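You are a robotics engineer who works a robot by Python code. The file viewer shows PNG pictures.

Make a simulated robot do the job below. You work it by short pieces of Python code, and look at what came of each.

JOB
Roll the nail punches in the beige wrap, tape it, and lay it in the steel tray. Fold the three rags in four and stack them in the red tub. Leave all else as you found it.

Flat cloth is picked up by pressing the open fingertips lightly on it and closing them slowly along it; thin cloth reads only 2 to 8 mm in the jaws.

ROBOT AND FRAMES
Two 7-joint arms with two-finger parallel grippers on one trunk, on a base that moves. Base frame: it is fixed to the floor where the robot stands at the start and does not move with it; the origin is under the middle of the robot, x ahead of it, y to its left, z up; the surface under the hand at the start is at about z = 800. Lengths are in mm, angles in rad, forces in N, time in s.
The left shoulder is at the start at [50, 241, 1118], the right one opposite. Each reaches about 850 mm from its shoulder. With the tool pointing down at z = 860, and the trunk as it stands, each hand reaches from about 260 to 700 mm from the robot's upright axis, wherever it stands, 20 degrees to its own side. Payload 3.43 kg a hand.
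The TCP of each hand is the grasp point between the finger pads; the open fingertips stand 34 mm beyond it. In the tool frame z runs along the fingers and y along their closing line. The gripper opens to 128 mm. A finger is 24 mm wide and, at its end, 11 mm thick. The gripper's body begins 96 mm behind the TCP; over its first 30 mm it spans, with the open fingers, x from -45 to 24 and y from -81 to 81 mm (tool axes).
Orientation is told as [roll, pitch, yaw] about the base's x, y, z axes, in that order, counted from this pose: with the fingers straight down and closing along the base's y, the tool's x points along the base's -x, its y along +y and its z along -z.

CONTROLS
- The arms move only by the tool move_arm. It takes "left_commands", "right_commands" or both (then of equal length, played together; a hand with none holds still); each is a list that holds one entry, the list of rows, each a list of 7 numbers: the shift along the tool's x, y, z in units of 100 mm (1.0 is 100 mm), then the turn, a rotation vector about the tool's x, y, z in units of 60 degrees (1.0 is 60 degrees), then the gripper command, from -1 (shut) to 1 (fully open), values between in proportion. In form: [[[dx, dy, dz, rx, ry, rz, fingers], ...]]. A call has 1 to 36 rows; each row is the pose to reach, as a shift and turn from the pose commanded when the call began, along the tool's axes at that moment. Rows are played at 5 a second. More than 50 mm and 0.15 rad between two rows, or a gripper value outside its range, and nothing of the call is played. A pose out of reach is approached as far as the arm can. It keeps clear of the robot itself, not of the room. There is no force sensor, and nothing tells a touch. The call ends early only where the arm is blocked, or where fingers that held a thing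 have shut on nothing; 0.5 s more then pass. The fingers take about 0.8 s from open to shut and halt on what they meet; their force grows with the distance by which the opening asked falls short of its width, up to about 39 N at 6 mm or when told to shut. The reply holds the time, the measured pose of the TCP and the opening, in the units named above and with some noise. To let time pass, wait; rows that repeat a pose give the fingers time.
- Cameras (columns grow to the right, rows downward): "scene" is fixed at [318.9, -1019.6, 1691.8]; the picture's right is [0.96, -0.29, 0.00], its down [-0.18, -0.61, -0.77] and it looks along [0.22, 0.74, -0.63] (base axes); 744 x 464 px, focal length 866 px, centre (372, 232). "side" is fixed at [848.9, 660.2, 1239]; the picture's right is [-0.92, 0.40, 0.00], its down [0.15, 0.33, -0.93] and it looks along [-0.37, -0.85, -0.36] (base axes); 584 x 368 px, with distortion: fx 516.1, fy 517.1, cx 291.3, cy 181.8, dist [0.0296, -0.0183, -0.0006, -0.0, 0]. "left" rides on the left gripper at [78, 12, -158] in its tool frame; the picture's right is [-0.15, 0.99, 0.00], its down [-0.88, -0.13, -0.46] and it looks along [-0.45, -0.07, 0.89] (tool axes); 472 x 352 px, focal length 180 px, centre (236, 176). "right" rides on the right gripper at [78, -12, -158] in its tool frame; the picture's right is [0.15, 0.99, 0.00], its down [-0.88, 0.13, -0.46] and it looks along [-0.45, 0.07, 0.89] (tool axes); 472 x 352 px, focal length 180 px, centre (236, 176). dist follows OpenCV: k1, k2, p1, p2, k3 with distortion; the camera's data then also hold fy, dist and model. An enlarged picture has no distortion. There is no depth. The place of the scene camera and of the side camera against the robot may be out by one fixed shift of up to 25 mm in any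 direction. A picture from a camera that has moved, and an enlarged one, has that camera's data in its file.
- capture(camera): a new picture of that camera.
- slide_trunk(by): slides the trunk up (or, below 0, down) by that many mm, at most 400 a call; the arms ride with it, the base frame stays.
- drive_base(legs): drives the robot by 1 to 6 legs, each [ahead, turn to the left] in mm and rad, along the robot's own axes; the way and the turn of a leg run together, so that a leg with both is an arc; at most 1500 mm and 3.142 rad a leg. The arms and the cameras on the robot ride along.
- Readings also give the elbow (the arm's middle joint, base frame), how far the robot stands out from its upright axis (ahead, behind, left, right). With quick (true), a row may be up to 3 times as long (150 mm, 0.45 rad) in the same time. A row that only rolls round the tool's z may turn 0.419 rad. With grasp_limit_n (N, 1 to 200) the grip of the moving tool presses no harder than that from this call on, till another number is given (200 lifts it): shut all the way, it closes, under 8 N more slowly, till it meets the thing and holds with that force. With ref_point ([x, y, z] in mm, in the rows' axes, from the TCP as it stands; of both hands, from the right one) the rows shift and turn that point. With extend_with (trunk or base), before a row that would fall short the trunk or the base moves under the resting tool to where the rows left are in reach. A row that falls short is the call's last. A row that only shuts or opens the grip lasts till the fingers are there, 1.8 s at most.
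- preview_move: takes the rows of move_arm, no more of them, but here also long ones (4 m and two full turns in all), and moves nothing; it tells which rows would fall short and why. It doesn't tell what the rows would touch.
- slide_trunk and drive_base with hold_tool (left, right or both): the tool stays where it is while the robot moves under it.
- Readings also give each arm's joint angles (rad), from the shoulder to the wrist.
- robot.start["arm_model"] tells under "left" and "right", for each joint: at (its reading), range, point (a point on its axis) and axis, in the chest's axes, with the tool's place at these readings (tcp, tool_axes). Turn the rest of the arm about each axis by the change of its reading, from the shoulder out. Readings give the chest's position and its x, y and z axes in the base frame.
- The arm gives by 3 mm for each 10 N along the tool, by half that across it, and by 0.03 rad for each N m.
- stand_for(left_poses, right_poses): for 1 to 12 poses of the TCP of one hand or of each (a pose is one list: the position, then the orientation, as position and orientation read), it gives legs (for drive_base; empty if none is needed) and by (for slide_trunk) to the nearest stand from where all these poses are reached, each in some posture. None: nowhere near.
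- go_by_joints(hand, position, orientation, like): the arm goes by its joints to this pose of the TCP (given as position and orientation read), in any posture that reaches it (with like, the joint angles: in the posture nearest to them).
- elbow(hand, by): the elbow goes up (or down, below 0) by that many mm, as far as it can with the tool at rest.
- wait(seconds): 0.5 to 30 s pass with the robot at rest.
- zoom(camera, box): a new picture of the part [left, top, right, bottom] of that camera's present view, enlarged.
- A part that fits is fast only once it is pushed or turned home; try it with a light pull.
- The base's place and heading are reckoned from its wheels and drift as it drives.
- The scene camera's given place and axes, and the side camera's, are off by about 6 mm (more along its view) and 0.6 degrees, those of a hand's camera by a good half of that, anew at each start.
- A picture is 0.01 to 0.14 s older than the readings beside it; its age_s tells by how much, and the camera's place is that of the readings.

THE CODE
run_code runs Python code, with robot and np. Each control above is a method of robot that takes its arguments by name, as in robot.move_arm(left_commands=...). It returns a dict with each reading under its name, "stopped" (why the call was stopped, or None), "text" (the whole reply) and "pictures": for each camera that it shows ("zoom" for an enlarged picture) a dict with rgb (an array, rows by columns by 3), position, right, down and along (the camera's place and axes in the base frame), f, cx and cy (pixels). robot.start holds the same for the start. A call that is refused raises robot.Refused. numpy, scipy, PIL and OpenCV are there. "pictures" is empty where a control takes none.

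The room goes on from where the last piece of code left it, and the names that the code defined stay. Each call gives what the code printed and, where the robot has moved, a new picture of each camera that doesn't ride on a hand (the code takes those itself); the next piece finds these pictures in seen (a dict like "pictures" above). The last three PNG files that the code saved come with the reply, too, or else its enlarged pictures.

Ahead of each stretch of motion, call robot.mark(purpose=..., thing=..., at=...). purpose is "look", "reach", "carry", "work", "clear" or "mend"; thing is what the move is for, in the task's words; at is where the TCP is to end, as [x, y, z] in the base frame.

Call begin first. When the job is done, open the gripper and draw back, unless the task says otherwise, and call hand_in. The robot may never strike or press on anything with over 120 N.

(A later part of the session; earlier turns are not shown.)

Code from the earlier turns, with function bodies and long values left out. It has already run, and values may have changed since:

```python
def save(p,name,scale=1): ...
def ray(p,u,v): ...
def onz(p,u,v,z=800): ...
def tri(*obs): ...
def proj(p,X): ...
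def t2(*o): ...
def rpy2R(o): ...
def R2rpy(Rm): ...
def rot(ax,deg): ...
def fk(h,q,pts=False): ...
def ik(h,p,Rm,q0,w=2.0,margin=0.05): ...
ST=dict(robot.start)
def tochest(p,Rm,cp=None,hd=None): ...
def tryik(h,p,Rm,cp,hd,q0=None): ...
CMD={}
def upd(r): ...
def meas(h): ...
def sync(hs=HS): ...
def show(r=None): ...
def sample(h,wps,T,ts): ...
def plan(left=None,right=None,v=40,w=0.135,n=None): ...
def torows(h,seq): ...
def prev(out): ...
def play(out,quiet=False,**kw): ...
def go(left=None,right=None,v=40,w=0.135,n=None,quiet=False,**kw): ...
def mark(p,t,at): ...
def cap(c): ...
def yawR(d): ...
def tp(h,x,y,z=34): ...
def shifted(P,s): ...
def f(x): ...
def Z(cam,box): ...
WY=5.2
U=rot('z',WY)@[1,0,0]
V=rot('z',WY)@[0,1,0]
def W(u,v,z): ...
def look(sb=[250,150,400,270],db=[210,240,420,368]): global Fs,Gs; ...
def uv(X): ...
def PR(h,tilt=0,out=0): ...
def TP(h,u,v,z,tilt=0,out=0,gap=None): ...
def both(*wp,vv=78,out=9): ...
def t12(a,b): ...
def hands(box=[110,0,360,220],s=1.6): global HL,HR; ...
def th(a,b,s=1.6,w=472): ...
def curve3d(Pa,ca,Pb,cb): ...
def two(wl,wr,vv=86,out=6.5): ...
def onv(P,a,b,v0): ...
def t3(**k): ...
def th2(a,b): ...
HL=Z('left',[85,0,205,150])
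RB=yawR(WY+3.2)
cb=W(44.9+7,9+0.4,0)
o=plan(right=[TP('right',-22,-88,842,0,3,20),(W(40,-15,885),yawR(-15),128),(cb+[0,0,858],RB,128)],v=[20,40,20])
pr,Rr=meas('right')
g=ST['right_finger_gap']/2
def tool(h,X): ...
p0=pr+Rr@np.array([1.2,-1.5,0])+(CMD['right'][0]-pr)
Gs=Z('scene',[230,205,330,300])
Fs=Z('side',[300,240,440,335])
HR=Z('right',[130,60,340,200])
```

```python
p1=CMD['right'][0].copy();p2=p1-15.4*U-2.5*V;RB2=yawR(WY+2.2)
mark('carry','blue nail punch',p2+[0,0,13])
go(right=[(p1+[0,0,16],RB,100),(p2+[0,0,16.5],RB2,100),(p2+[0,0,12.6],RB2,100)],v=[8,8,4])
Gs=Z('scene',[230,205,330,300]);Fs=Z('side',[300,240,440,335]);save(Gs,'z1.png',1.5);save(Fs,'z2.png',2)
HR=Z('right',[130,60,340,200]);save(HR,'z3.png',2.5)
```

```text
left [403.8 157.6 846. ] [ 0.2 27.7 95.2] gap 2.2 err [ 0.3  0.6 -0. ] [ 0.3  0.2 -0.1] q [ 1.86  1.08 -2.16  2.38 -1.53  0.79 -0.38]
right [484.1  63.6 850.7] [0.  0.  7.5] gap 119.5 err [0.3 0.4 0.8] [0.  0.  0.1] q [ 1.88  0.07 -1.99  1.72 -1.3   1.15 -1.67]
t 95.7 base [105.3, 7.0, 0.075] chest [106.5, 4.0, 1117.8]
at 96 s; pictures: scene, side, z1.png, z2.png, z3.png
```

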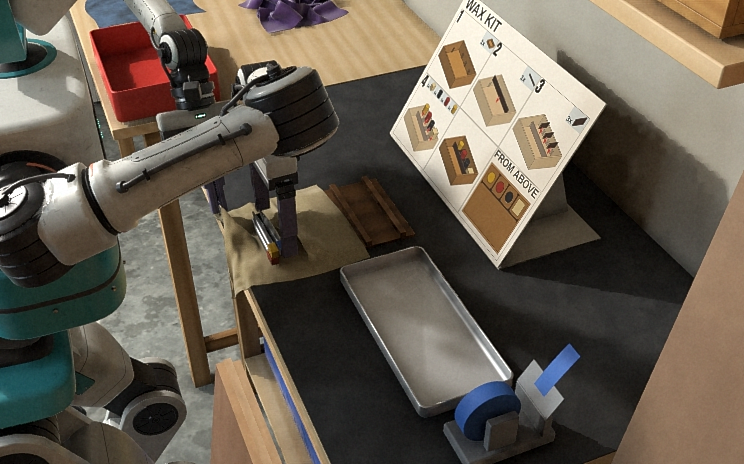

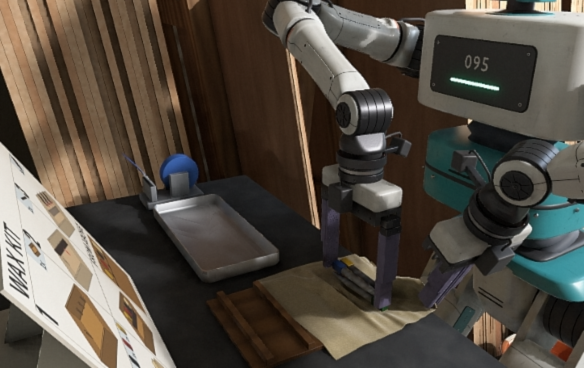

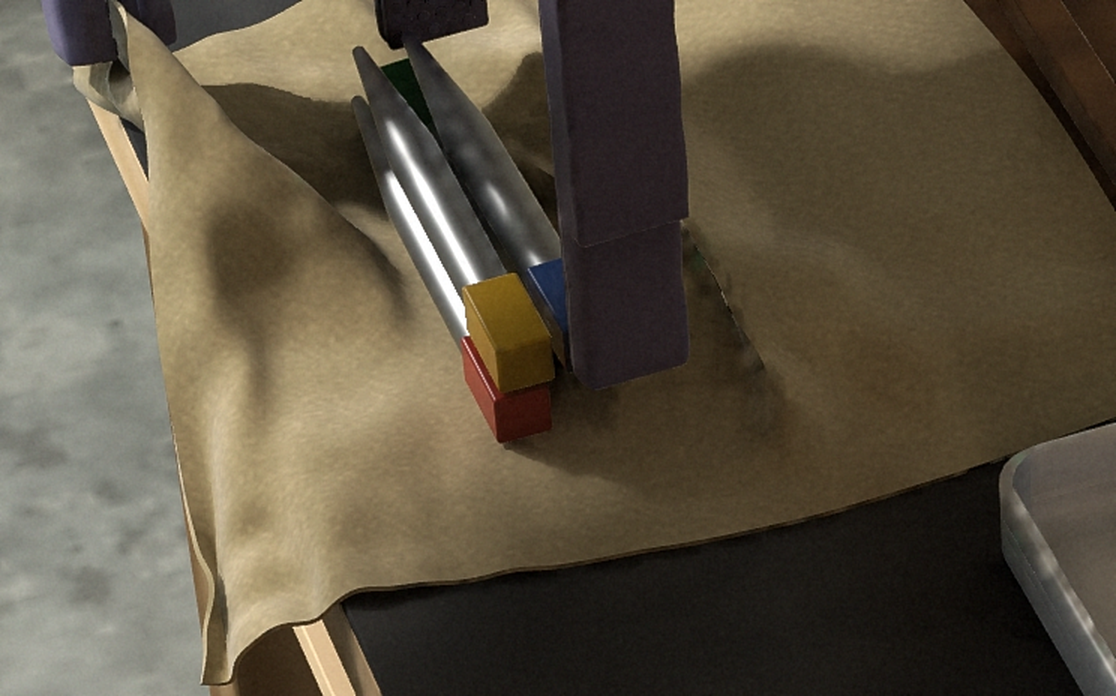

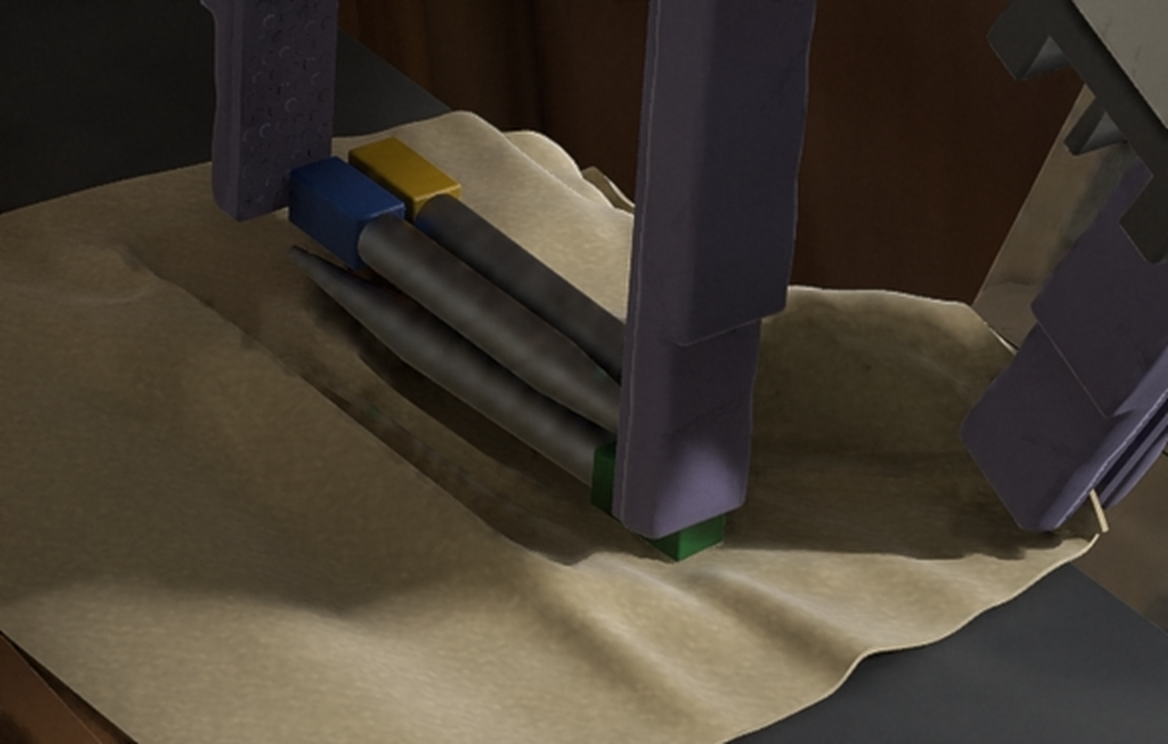

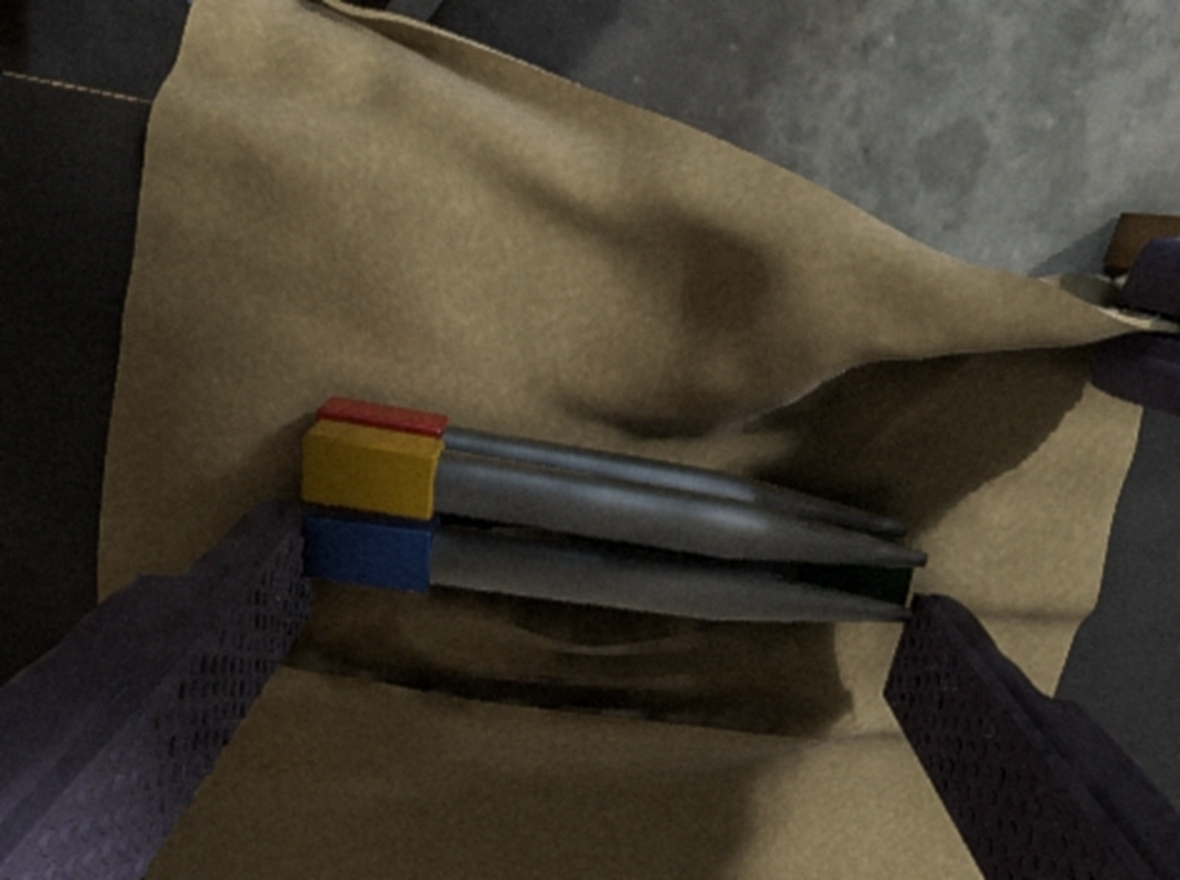

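```python
show()
look();hands()
```

```text
left [403.8 157.6 846. ] [ 0.2 27.7 95.2] gap 2.2 err [ 0.3  0.6 -0. ] [ 0.3  0.2 -0.1] q [ 1.86  1.08 -2.16  2.38 -1.53  0.79 -0.38]
right [484.1  63.6 850.7] [0.  0.  7.5] gap 119.5 err [0.3 0.4 0.8] [0.  0.  0.1] q [ 1.88  0.07 -1.99  1.72 -1.3   1.15 -1.67]
t 95.7 base [105.3, 7.0, 0.075] chest [106.5, 4.0, 1117.8]
at 96 s; pictures: z1.png, z2.png, z3.png
```

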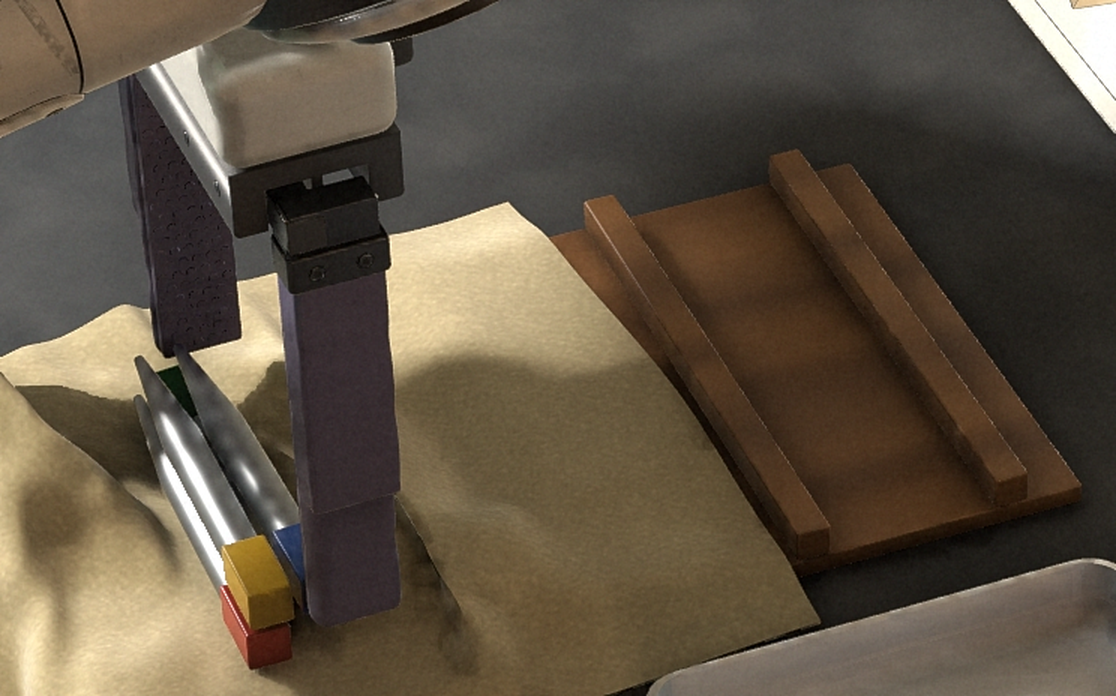

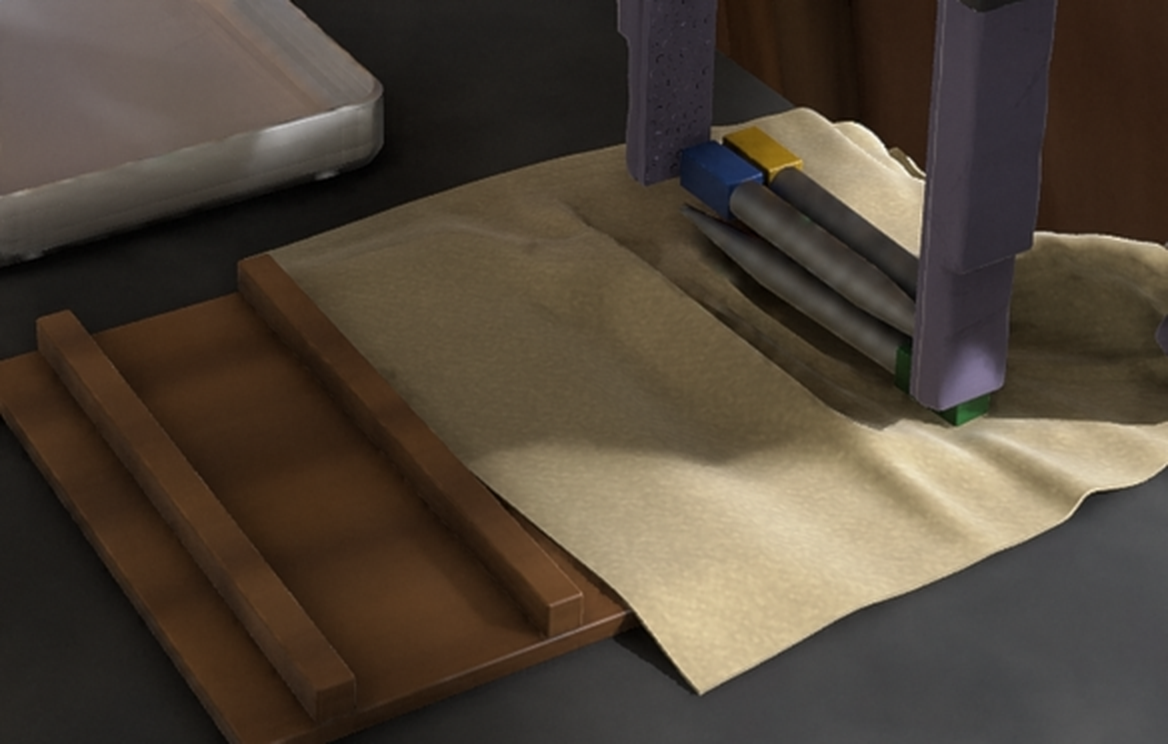

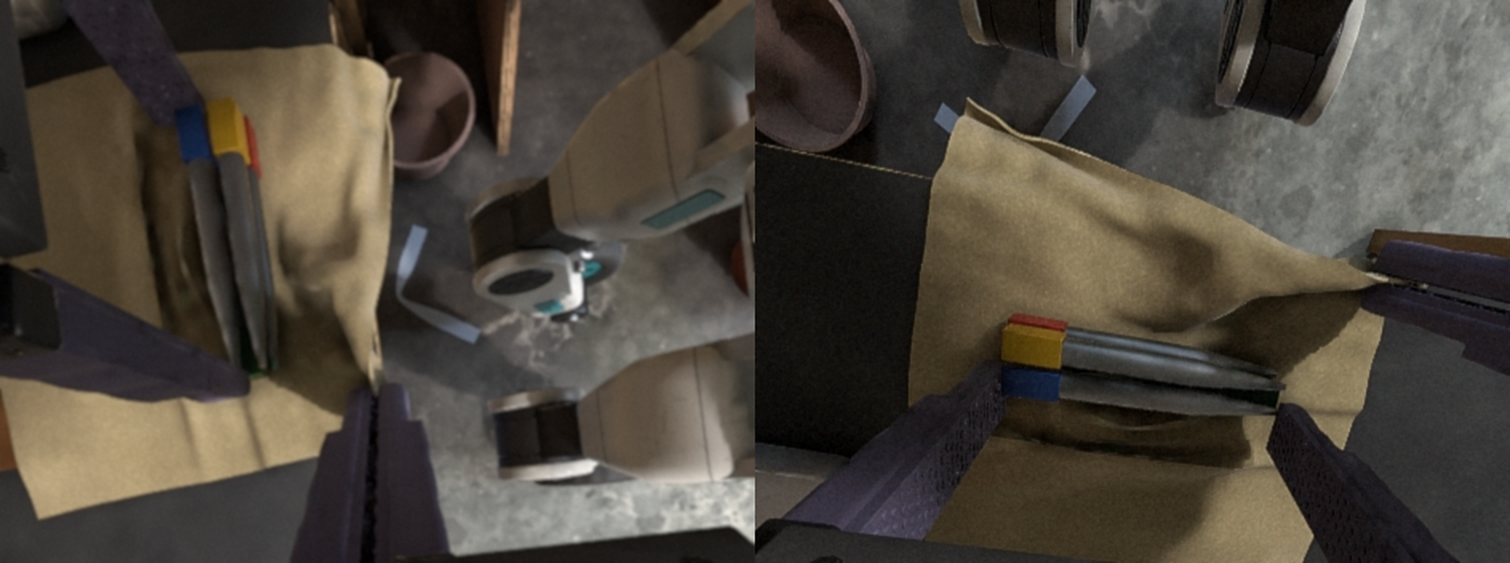

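```python
p,Rm=CMD['right']
mark('clear','nail punch',p+[0,0,30])
go(right=[(p,Rm,128),(p+[0,0,30],Rm,128)],v=20,n=[2,2])
look();hands()
```

```text
left [403.7 157.5 845.9] [ 0.2 27.7 95.1] gap 2.2 err [ 0.2  0.5 -0.1] [ 0.3  0.2 -0.2] q [ 1.86  1.08 -2.15  2.38 -1.53  0.79 -0.38]
right [483.9  63.5 881.1] [0.  0.  7.5] gap 127.4 err [0.1 0.3 1.2] [0.  0.  0.1] q [ 1.94  0.08 -1.95  1.72 -1.24  1.19 -1.7 ]
t 97.3 base [105.3, 7.0, 0.075] chest [106.4, 3.9, 1117.7]
at 97 s; pictures: scene, side, z1.png, z2.png, z3.png
```

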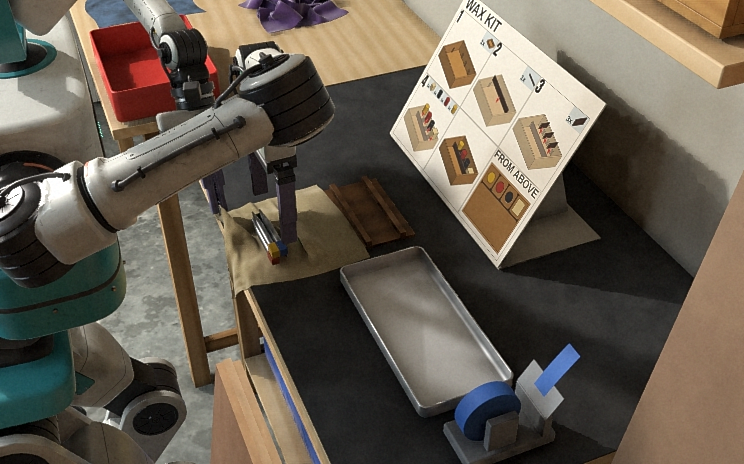

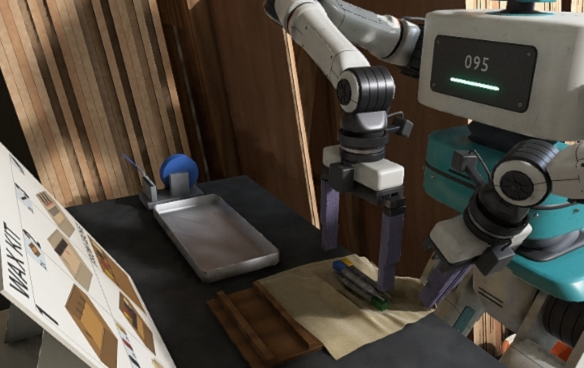

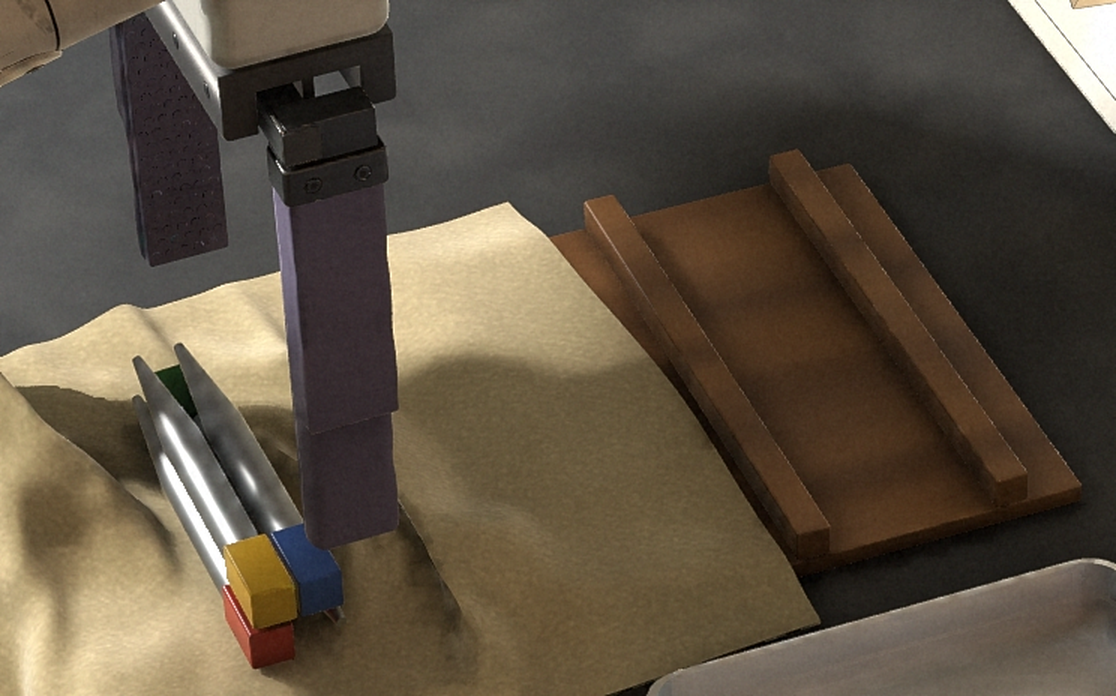

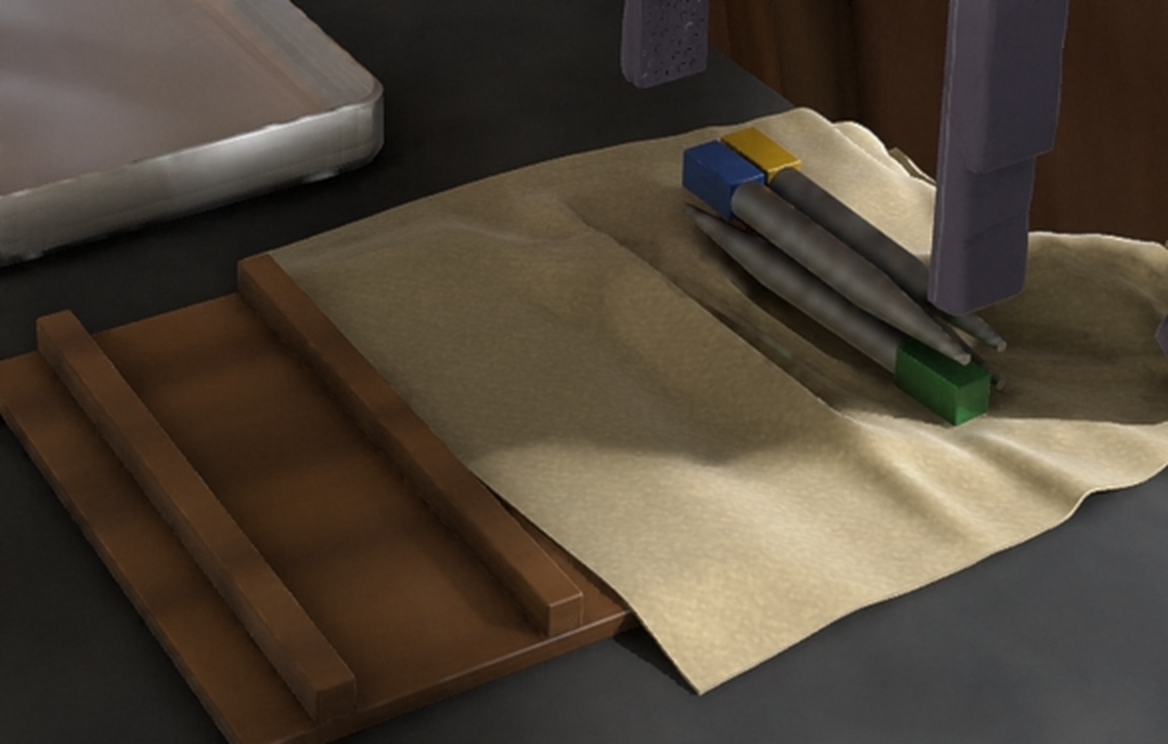

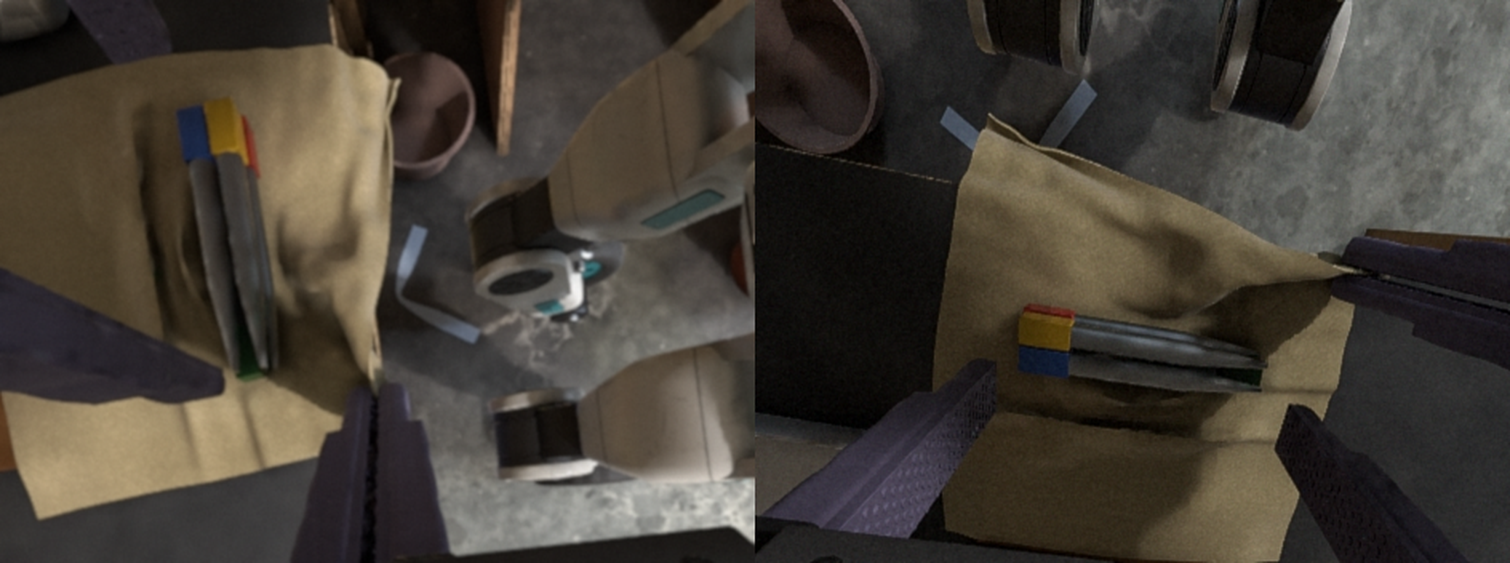

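```python
look([190,190,320,310],[320,230,440,320]);hands([130,0,330,160],1.6)
```

```text
at 97 s; pictures: z1.png, z2.png, z3.png
```

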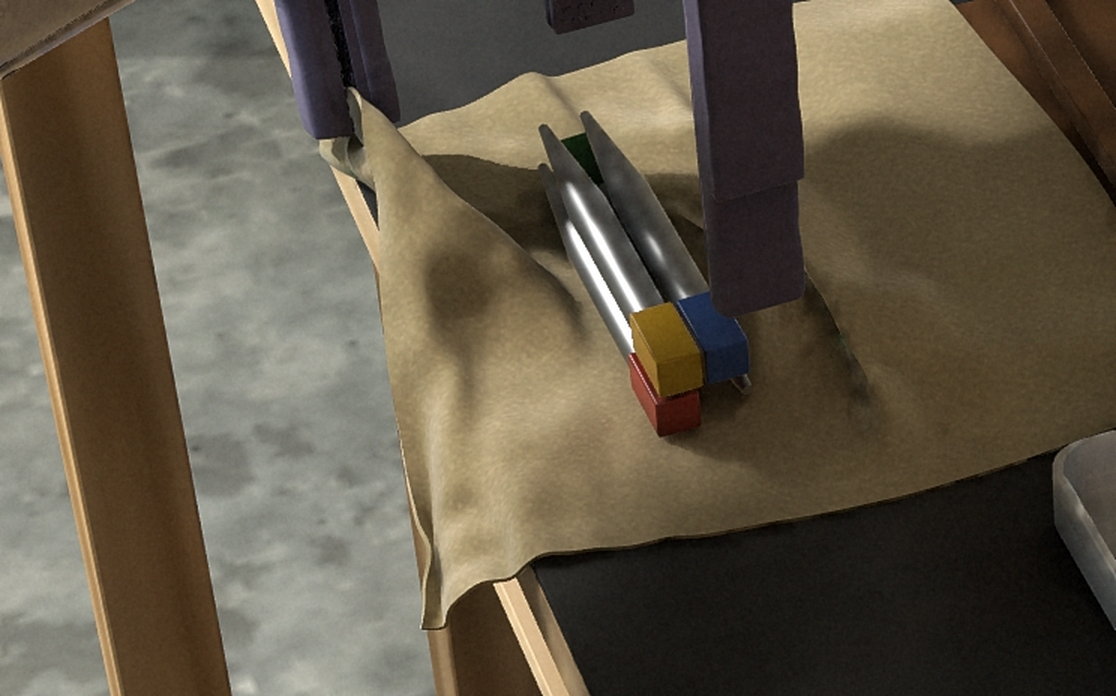

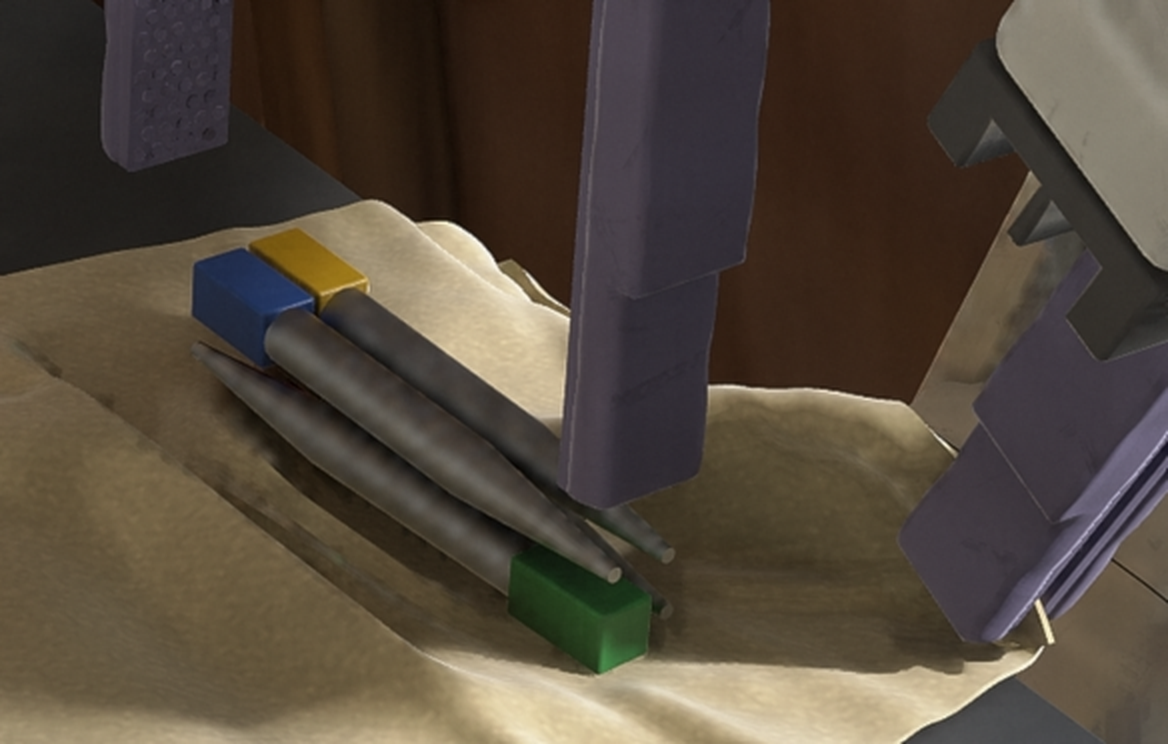

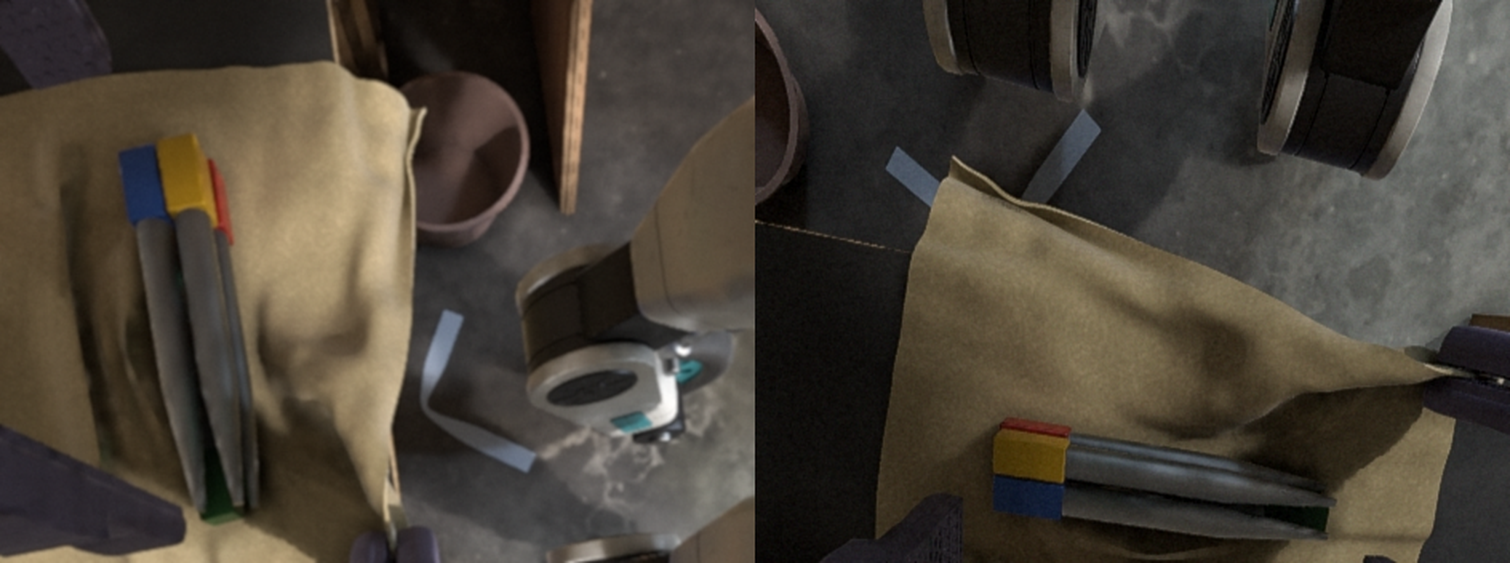

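```python
print(HL['rgb'].shape,HR['rgb'].shape)
def t4(g=None,f=None,l=None,r=None,s=1.6):
    o=[]
    if g:o.append((Gs,g[0]/1.5,g[1]/1.5))
    if f:o.append((Fs,f[0]/2,f[1]/2))
    if l:o.append((HL,l[0]/s,l[1]/s))
    if r:o.append((HR,r[0]/s-472,r[1]/s))
    X,e=tri(*o);return uv(X),np.round(e,1)
print('corner',t4(f=(510,260),l=(427,109),r=(953,156)))
X=W(*t4(f=(510,260),l=(427,109),r=(953,156))[0]);print(np.array(proj(Gs,X))*1.5)
print('bench edge x side',t4(g=(535,555),f=(378,201),l=(332,62),r=(912,252)))
for px in [(422,630),(445,627),(432,560),(425,565),(460,595),(500,578)]:
    print(px,[uv(onv(Gs,px[0]/1.5,px[1]/1.5,vv)) for vv in (-95,-100)])
print('ye head top',t4(g=(668,361),f=(250,245)), t4(g=(700,353),f=(250,245)))
```

```text
(352, 472, 3) (352, 472, 3)
corner (array([-68.6, -84.2, 780.4]), array([1.3, 0.2, 1.4]))
[411.44158311 628.9037911 ]
bench edge x side (array([-36.2, -90.4, 800.8]), array([1.7, 0.9, 0.4, 2.9]))
(422, 630) [array([-528.1, -102.3,  789.3]), array([-529.4, -107.2,  794. ])]
(445, 627) [array([-522.1, -102.8,  788.2]), array([-523.3, -107.7,  792.9])]
(432, 560) [array([-523. , -102.7,  812.6]), array([-524.3, -107.6,  817.2])]
(425, 565) [array([-525. , -102.5,  811.6]), array([-526.3, -107.4,  816.2])]
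(460, 595) [array([-517. , -103.3,  798. ]), array([-518.3, -108.2,  802.7])]
(500, 578) [array([-505.9, -104.3,  800.2]), array([-507.4, -109.2,  804.9])]
ye head top (array([ 17.8, -56. , 823.2]), array([3.4, 3.4])) (array([ 23.3, -54.6, 824.4]), array([0.5, 0.5]))
at 97 s; pictures: none, as the robot has not moved
```

```python
for px in [(422,630),(445,627),(432,560),(425,565),(460,595),(500,578),(535,555)]:
    print(px,[np.round(onv(Gs,px[0]/1.5,px[1]/1.5,vv),1) for vv in (-87,)])
A=Z('scene',[220,245,275,305]);save(A,'a.png',1.3)
B=Z('right',[170,30,270,90]);save(B,'b.png',2.5)
C=Z('left',[210,15,270,120]);save(C,'c.png',2.5)
print(A['rgb'].shape,B['rgb'].shape,C['rgb'].shape)
```

```text
(422, 630) [array([-66.4, -87. , 781.7])]
(445, 627) [array([-60.2, -87. , 780.6])]
(432, 560) [array([-61.2, -87. , 805.3])]
(425, 565) [array([-63.2, -87. , 804.2])]
(460, 595) [array([-55.1, -87. , 790.5])]
(500, 578) [array([-43.9, -87. , 792.8])]
(535, 555) [array([-33.9, -87. , 797.6])]
(464, 744, 3) (352, 472, 3) (352, 472, 3)
at 97 s; pictures: a.png, b.png, c.png
```

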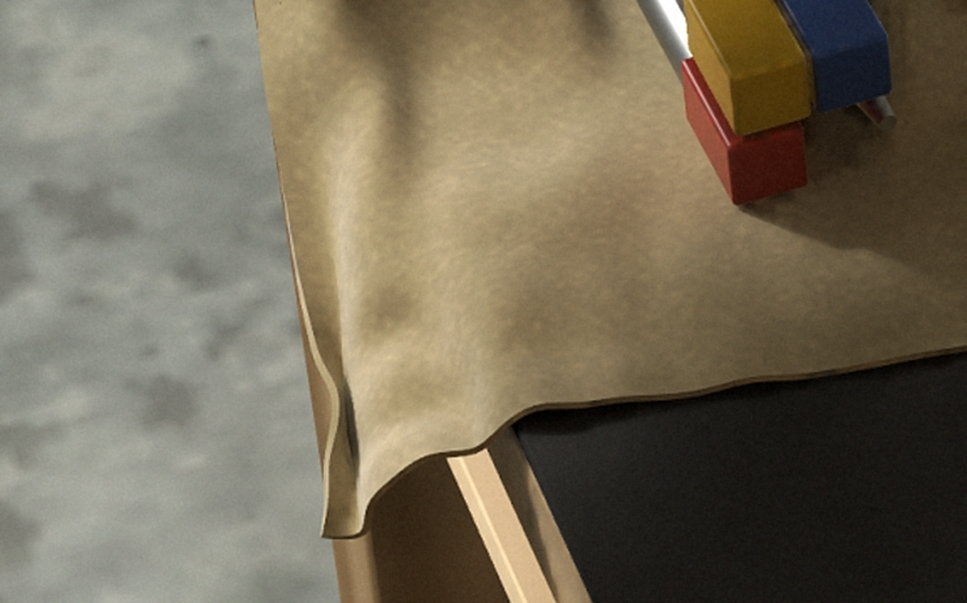

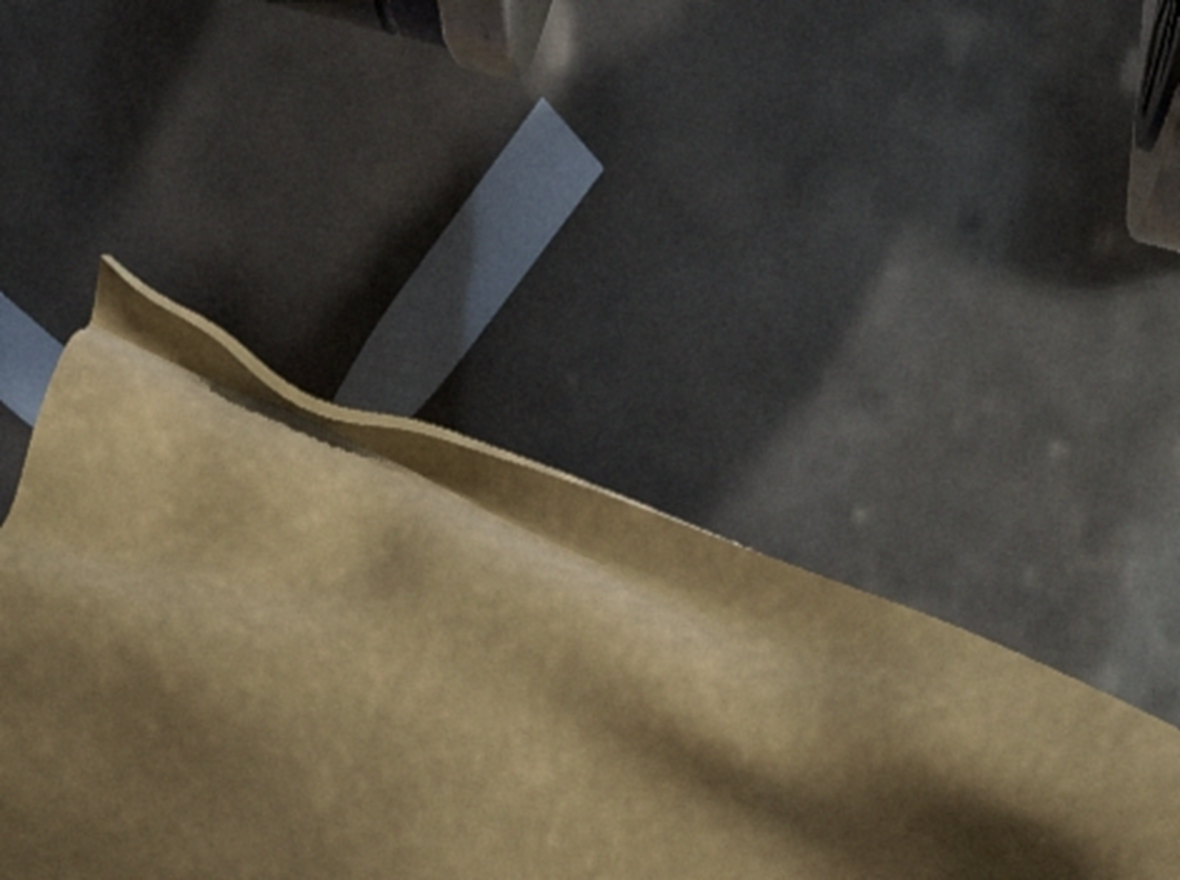

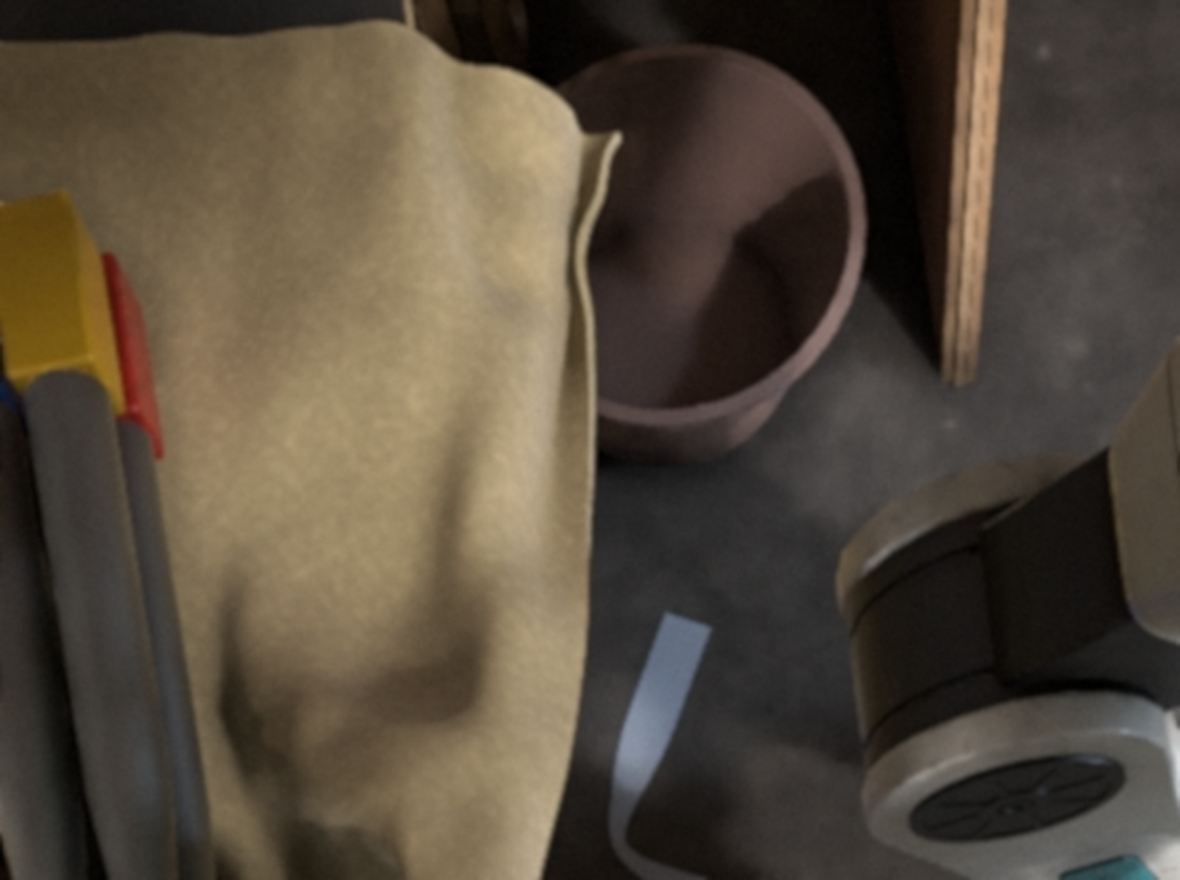

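```python
ca=np.array([(104,257),(160,297),(215,330),(270,380),(330,410),(400,422),(480,447),(600,490),(740,545),(900,605),(1100,690)])/2.5
cb=np.array([(321,560),(322,538),(326,490),(330,440),(337,395),(325,360),(308,320),(297,270),(285,200),(272,110),(255,0)])/1.3
curve3d(B,ca,A,cb)
print()
cc=np.array([(622,120),(618,135),(600,190),(580,250),(585,300),(592,370),(593,480),(587,600),(573,740),(545,880)])/2.5
curve3d(B,ca,C,cc)
```

```text
[-60.7 -60.5 860.2] [0.0, 0.0]
[-60.6 -60.4 846.1] [0.0, 0.0]
[-60.3 -58.7 835.5] [0.0, 0.0]
[-63.4 -69.3 766.3] [0.0, 0.0]
[-62.2 -63.5 762.1] [0.0, 0.0]
[-58.3 -46.6 817.6] [0.0, 0.0]
[-56.9 -37.9 829.1] [0.0, 0.0]
[-55.3 -26.9 836.4] [0.0, 0.0]
[-53.7 -15.3 827.5] [0.4, 0.4]
[-5.200e+01 -5.000e-01  8.168e+02] [1.0, 1.0]
[-48.9  21.3 799.4] [1.5, 1.5]

[-68.4 -81.4 787. ] [0.3, 0.3]
[-66.2 -75.  790.4] [0.0, 0.0]
[-64.2 -68.8 793.7] [0.0, 0.0]
[-61.3 -63.6 792.5] [0.0, 0.0]
[-59.6 -56.5 798.1] [0.0, 0.0]
[-59.  -48.  809.5] [0.0, 0.0]
[-57.7 -39.1 819.3] [0.0, 0.0]
[-57.3 -29.2 808.6] [0.0, 0.0]
[-55.6 -15.8 805.5] [0.0, 0.0]
[-5.310e+01 -1.000e-01  8.128e+02] [0.0, 0.0]
[-49.6  19.2 819.1] [0.0, 0.0]
at 97 s; pictures: none, as the robot has not moved
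```

```python
D=Z('side',[355,245,415,290]);
im=D['rgb'].copy()
import cv2
im=cv2.resize(im,None,fx=2,fy=2,interpolation=cv2.INTER_CUBIC)
# rays of near-edge points seen from right cam: draw z-ladder
for a in ca[:9]:
    for z in (780,790,800,810):
        X=onz(B,a[0],a[1],z);x,y=proj(D,X)
        cv2.circle(im,(int(x*2),int(y*2)),3,{780:(255,0,0),790:(0,255,0),800:(0,0,255),810:(255,255,0)}[z],-1)
    print([uv(onz(B,a[0],a[1],z)) for z in (790,800)])
save(im,'a.png',1)
```

```text
[array([-68.4, -80.6, 790. ]), array([-67.3, -77.7, 800. ])]
[array([-66.2, -75.1, 790. ]), array([-65.2, -72.5, 800. ])]
[array([-64.6, -69.7, 790. ]), array([-63.6, -67.3, 800. ])]
[array([-61.5, -64.1, 790. ]), array([-60.7, -61.9, 800. ])]
[array([-60.1, -58.1, 790. ]), array([-59.4, -56.1, 800. ])]
[array([-60.4, -51.2, 790. ]), array([-59.7, -49.5, 800. ])]
[array([-59.8, -43.1, 790. ]), array([-59.1, -41.8, 800. ])]
[array([-58.5, -30.9, 790. ]), array([-57.8, -30. , 800. ])]
[array([-56.4, -16.2, 790. ]), array([-55.8, -15.9, 800. ])]
at 97 s; pictures: a.png
```

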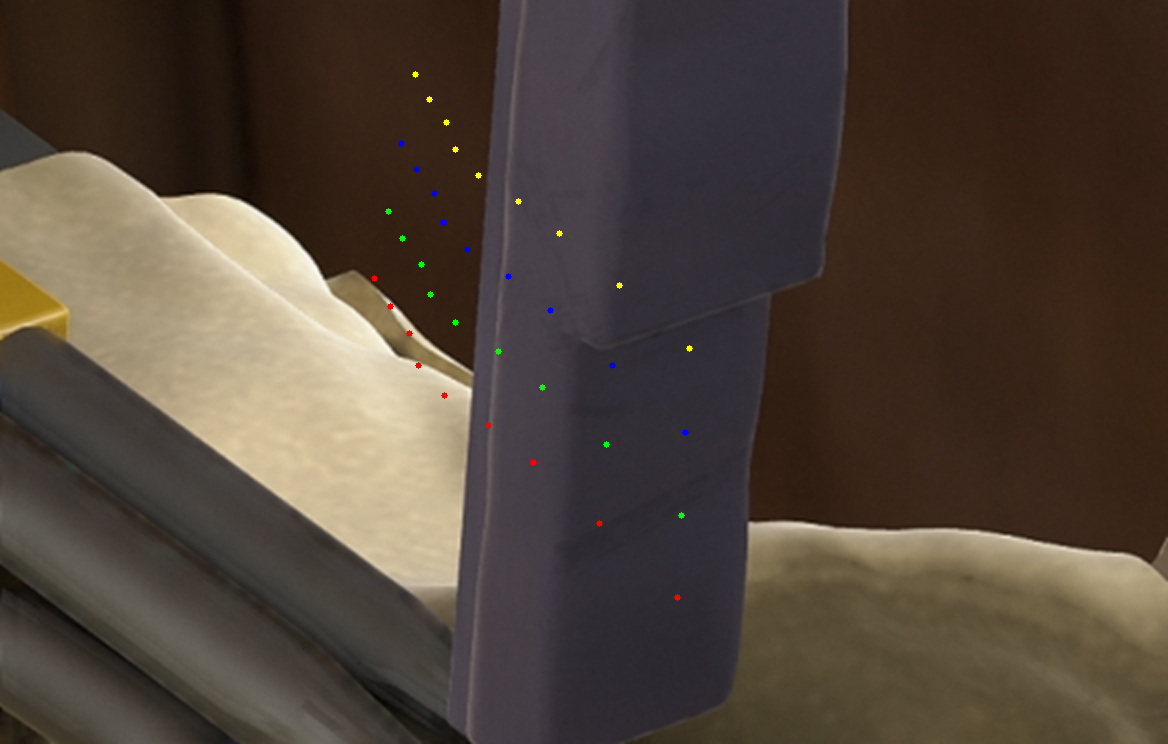

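```python
pR,RmR=CMD['right']
R_mid=yawR(-40)
wr=[(W(-5,-35,895),R_mid,60),TP('right',-48,-62,850,0,12,30)]
wl=[TP('left',-30,92,838,0,24,0),TP('left',-16,96,860,8,12,0)]
out=plan(left=wl,right=wr,v=20)
prev(out)
```

```text
13 rows: every row is in reach
at 97 s; pictures: scene, side
```

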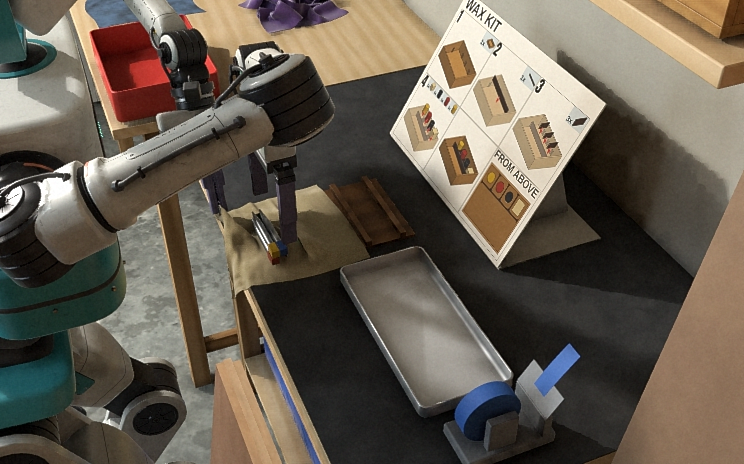

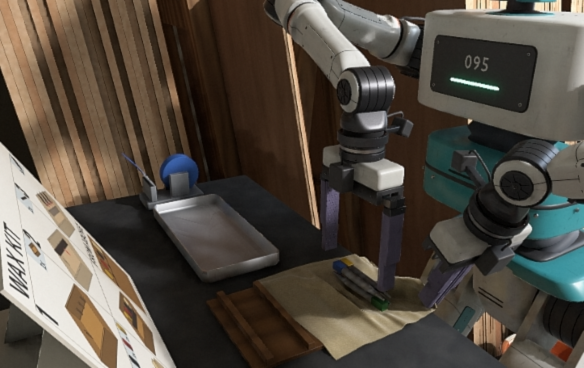

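```python
mark('reach','beige wrap',wr[-1][0])
play(out)
look([190,170,330,310],[300,220,450,320]);hands([130,20,330,220],1.6)
```

```text
left [429.1 156.2 893. ] [ 8.5 11.7 96.9] gap 2.2 err [ 0.8 -0.1  0.1] [ 0.2  0.3 -0.1] q [ 1.98  0.78 -2.02  2.16 -1.2   1.13 -0.33]
right [407.7 -18.  884.6] [ -0.4  12.1 -85. ] gap 88.6 err [0.2 0.4 1.3] [ 0.1  0.4 -0.1] q [ 2.23  0.38 -2.21  2.28 -1.27  0.73  0.02]
t 100.5 base [105.3, 7.0, 0.075] chest [106.5, 4.0, 1117.8]
at 101 s; pictures: scene, side, z1.png, z2.png, z3.png
```

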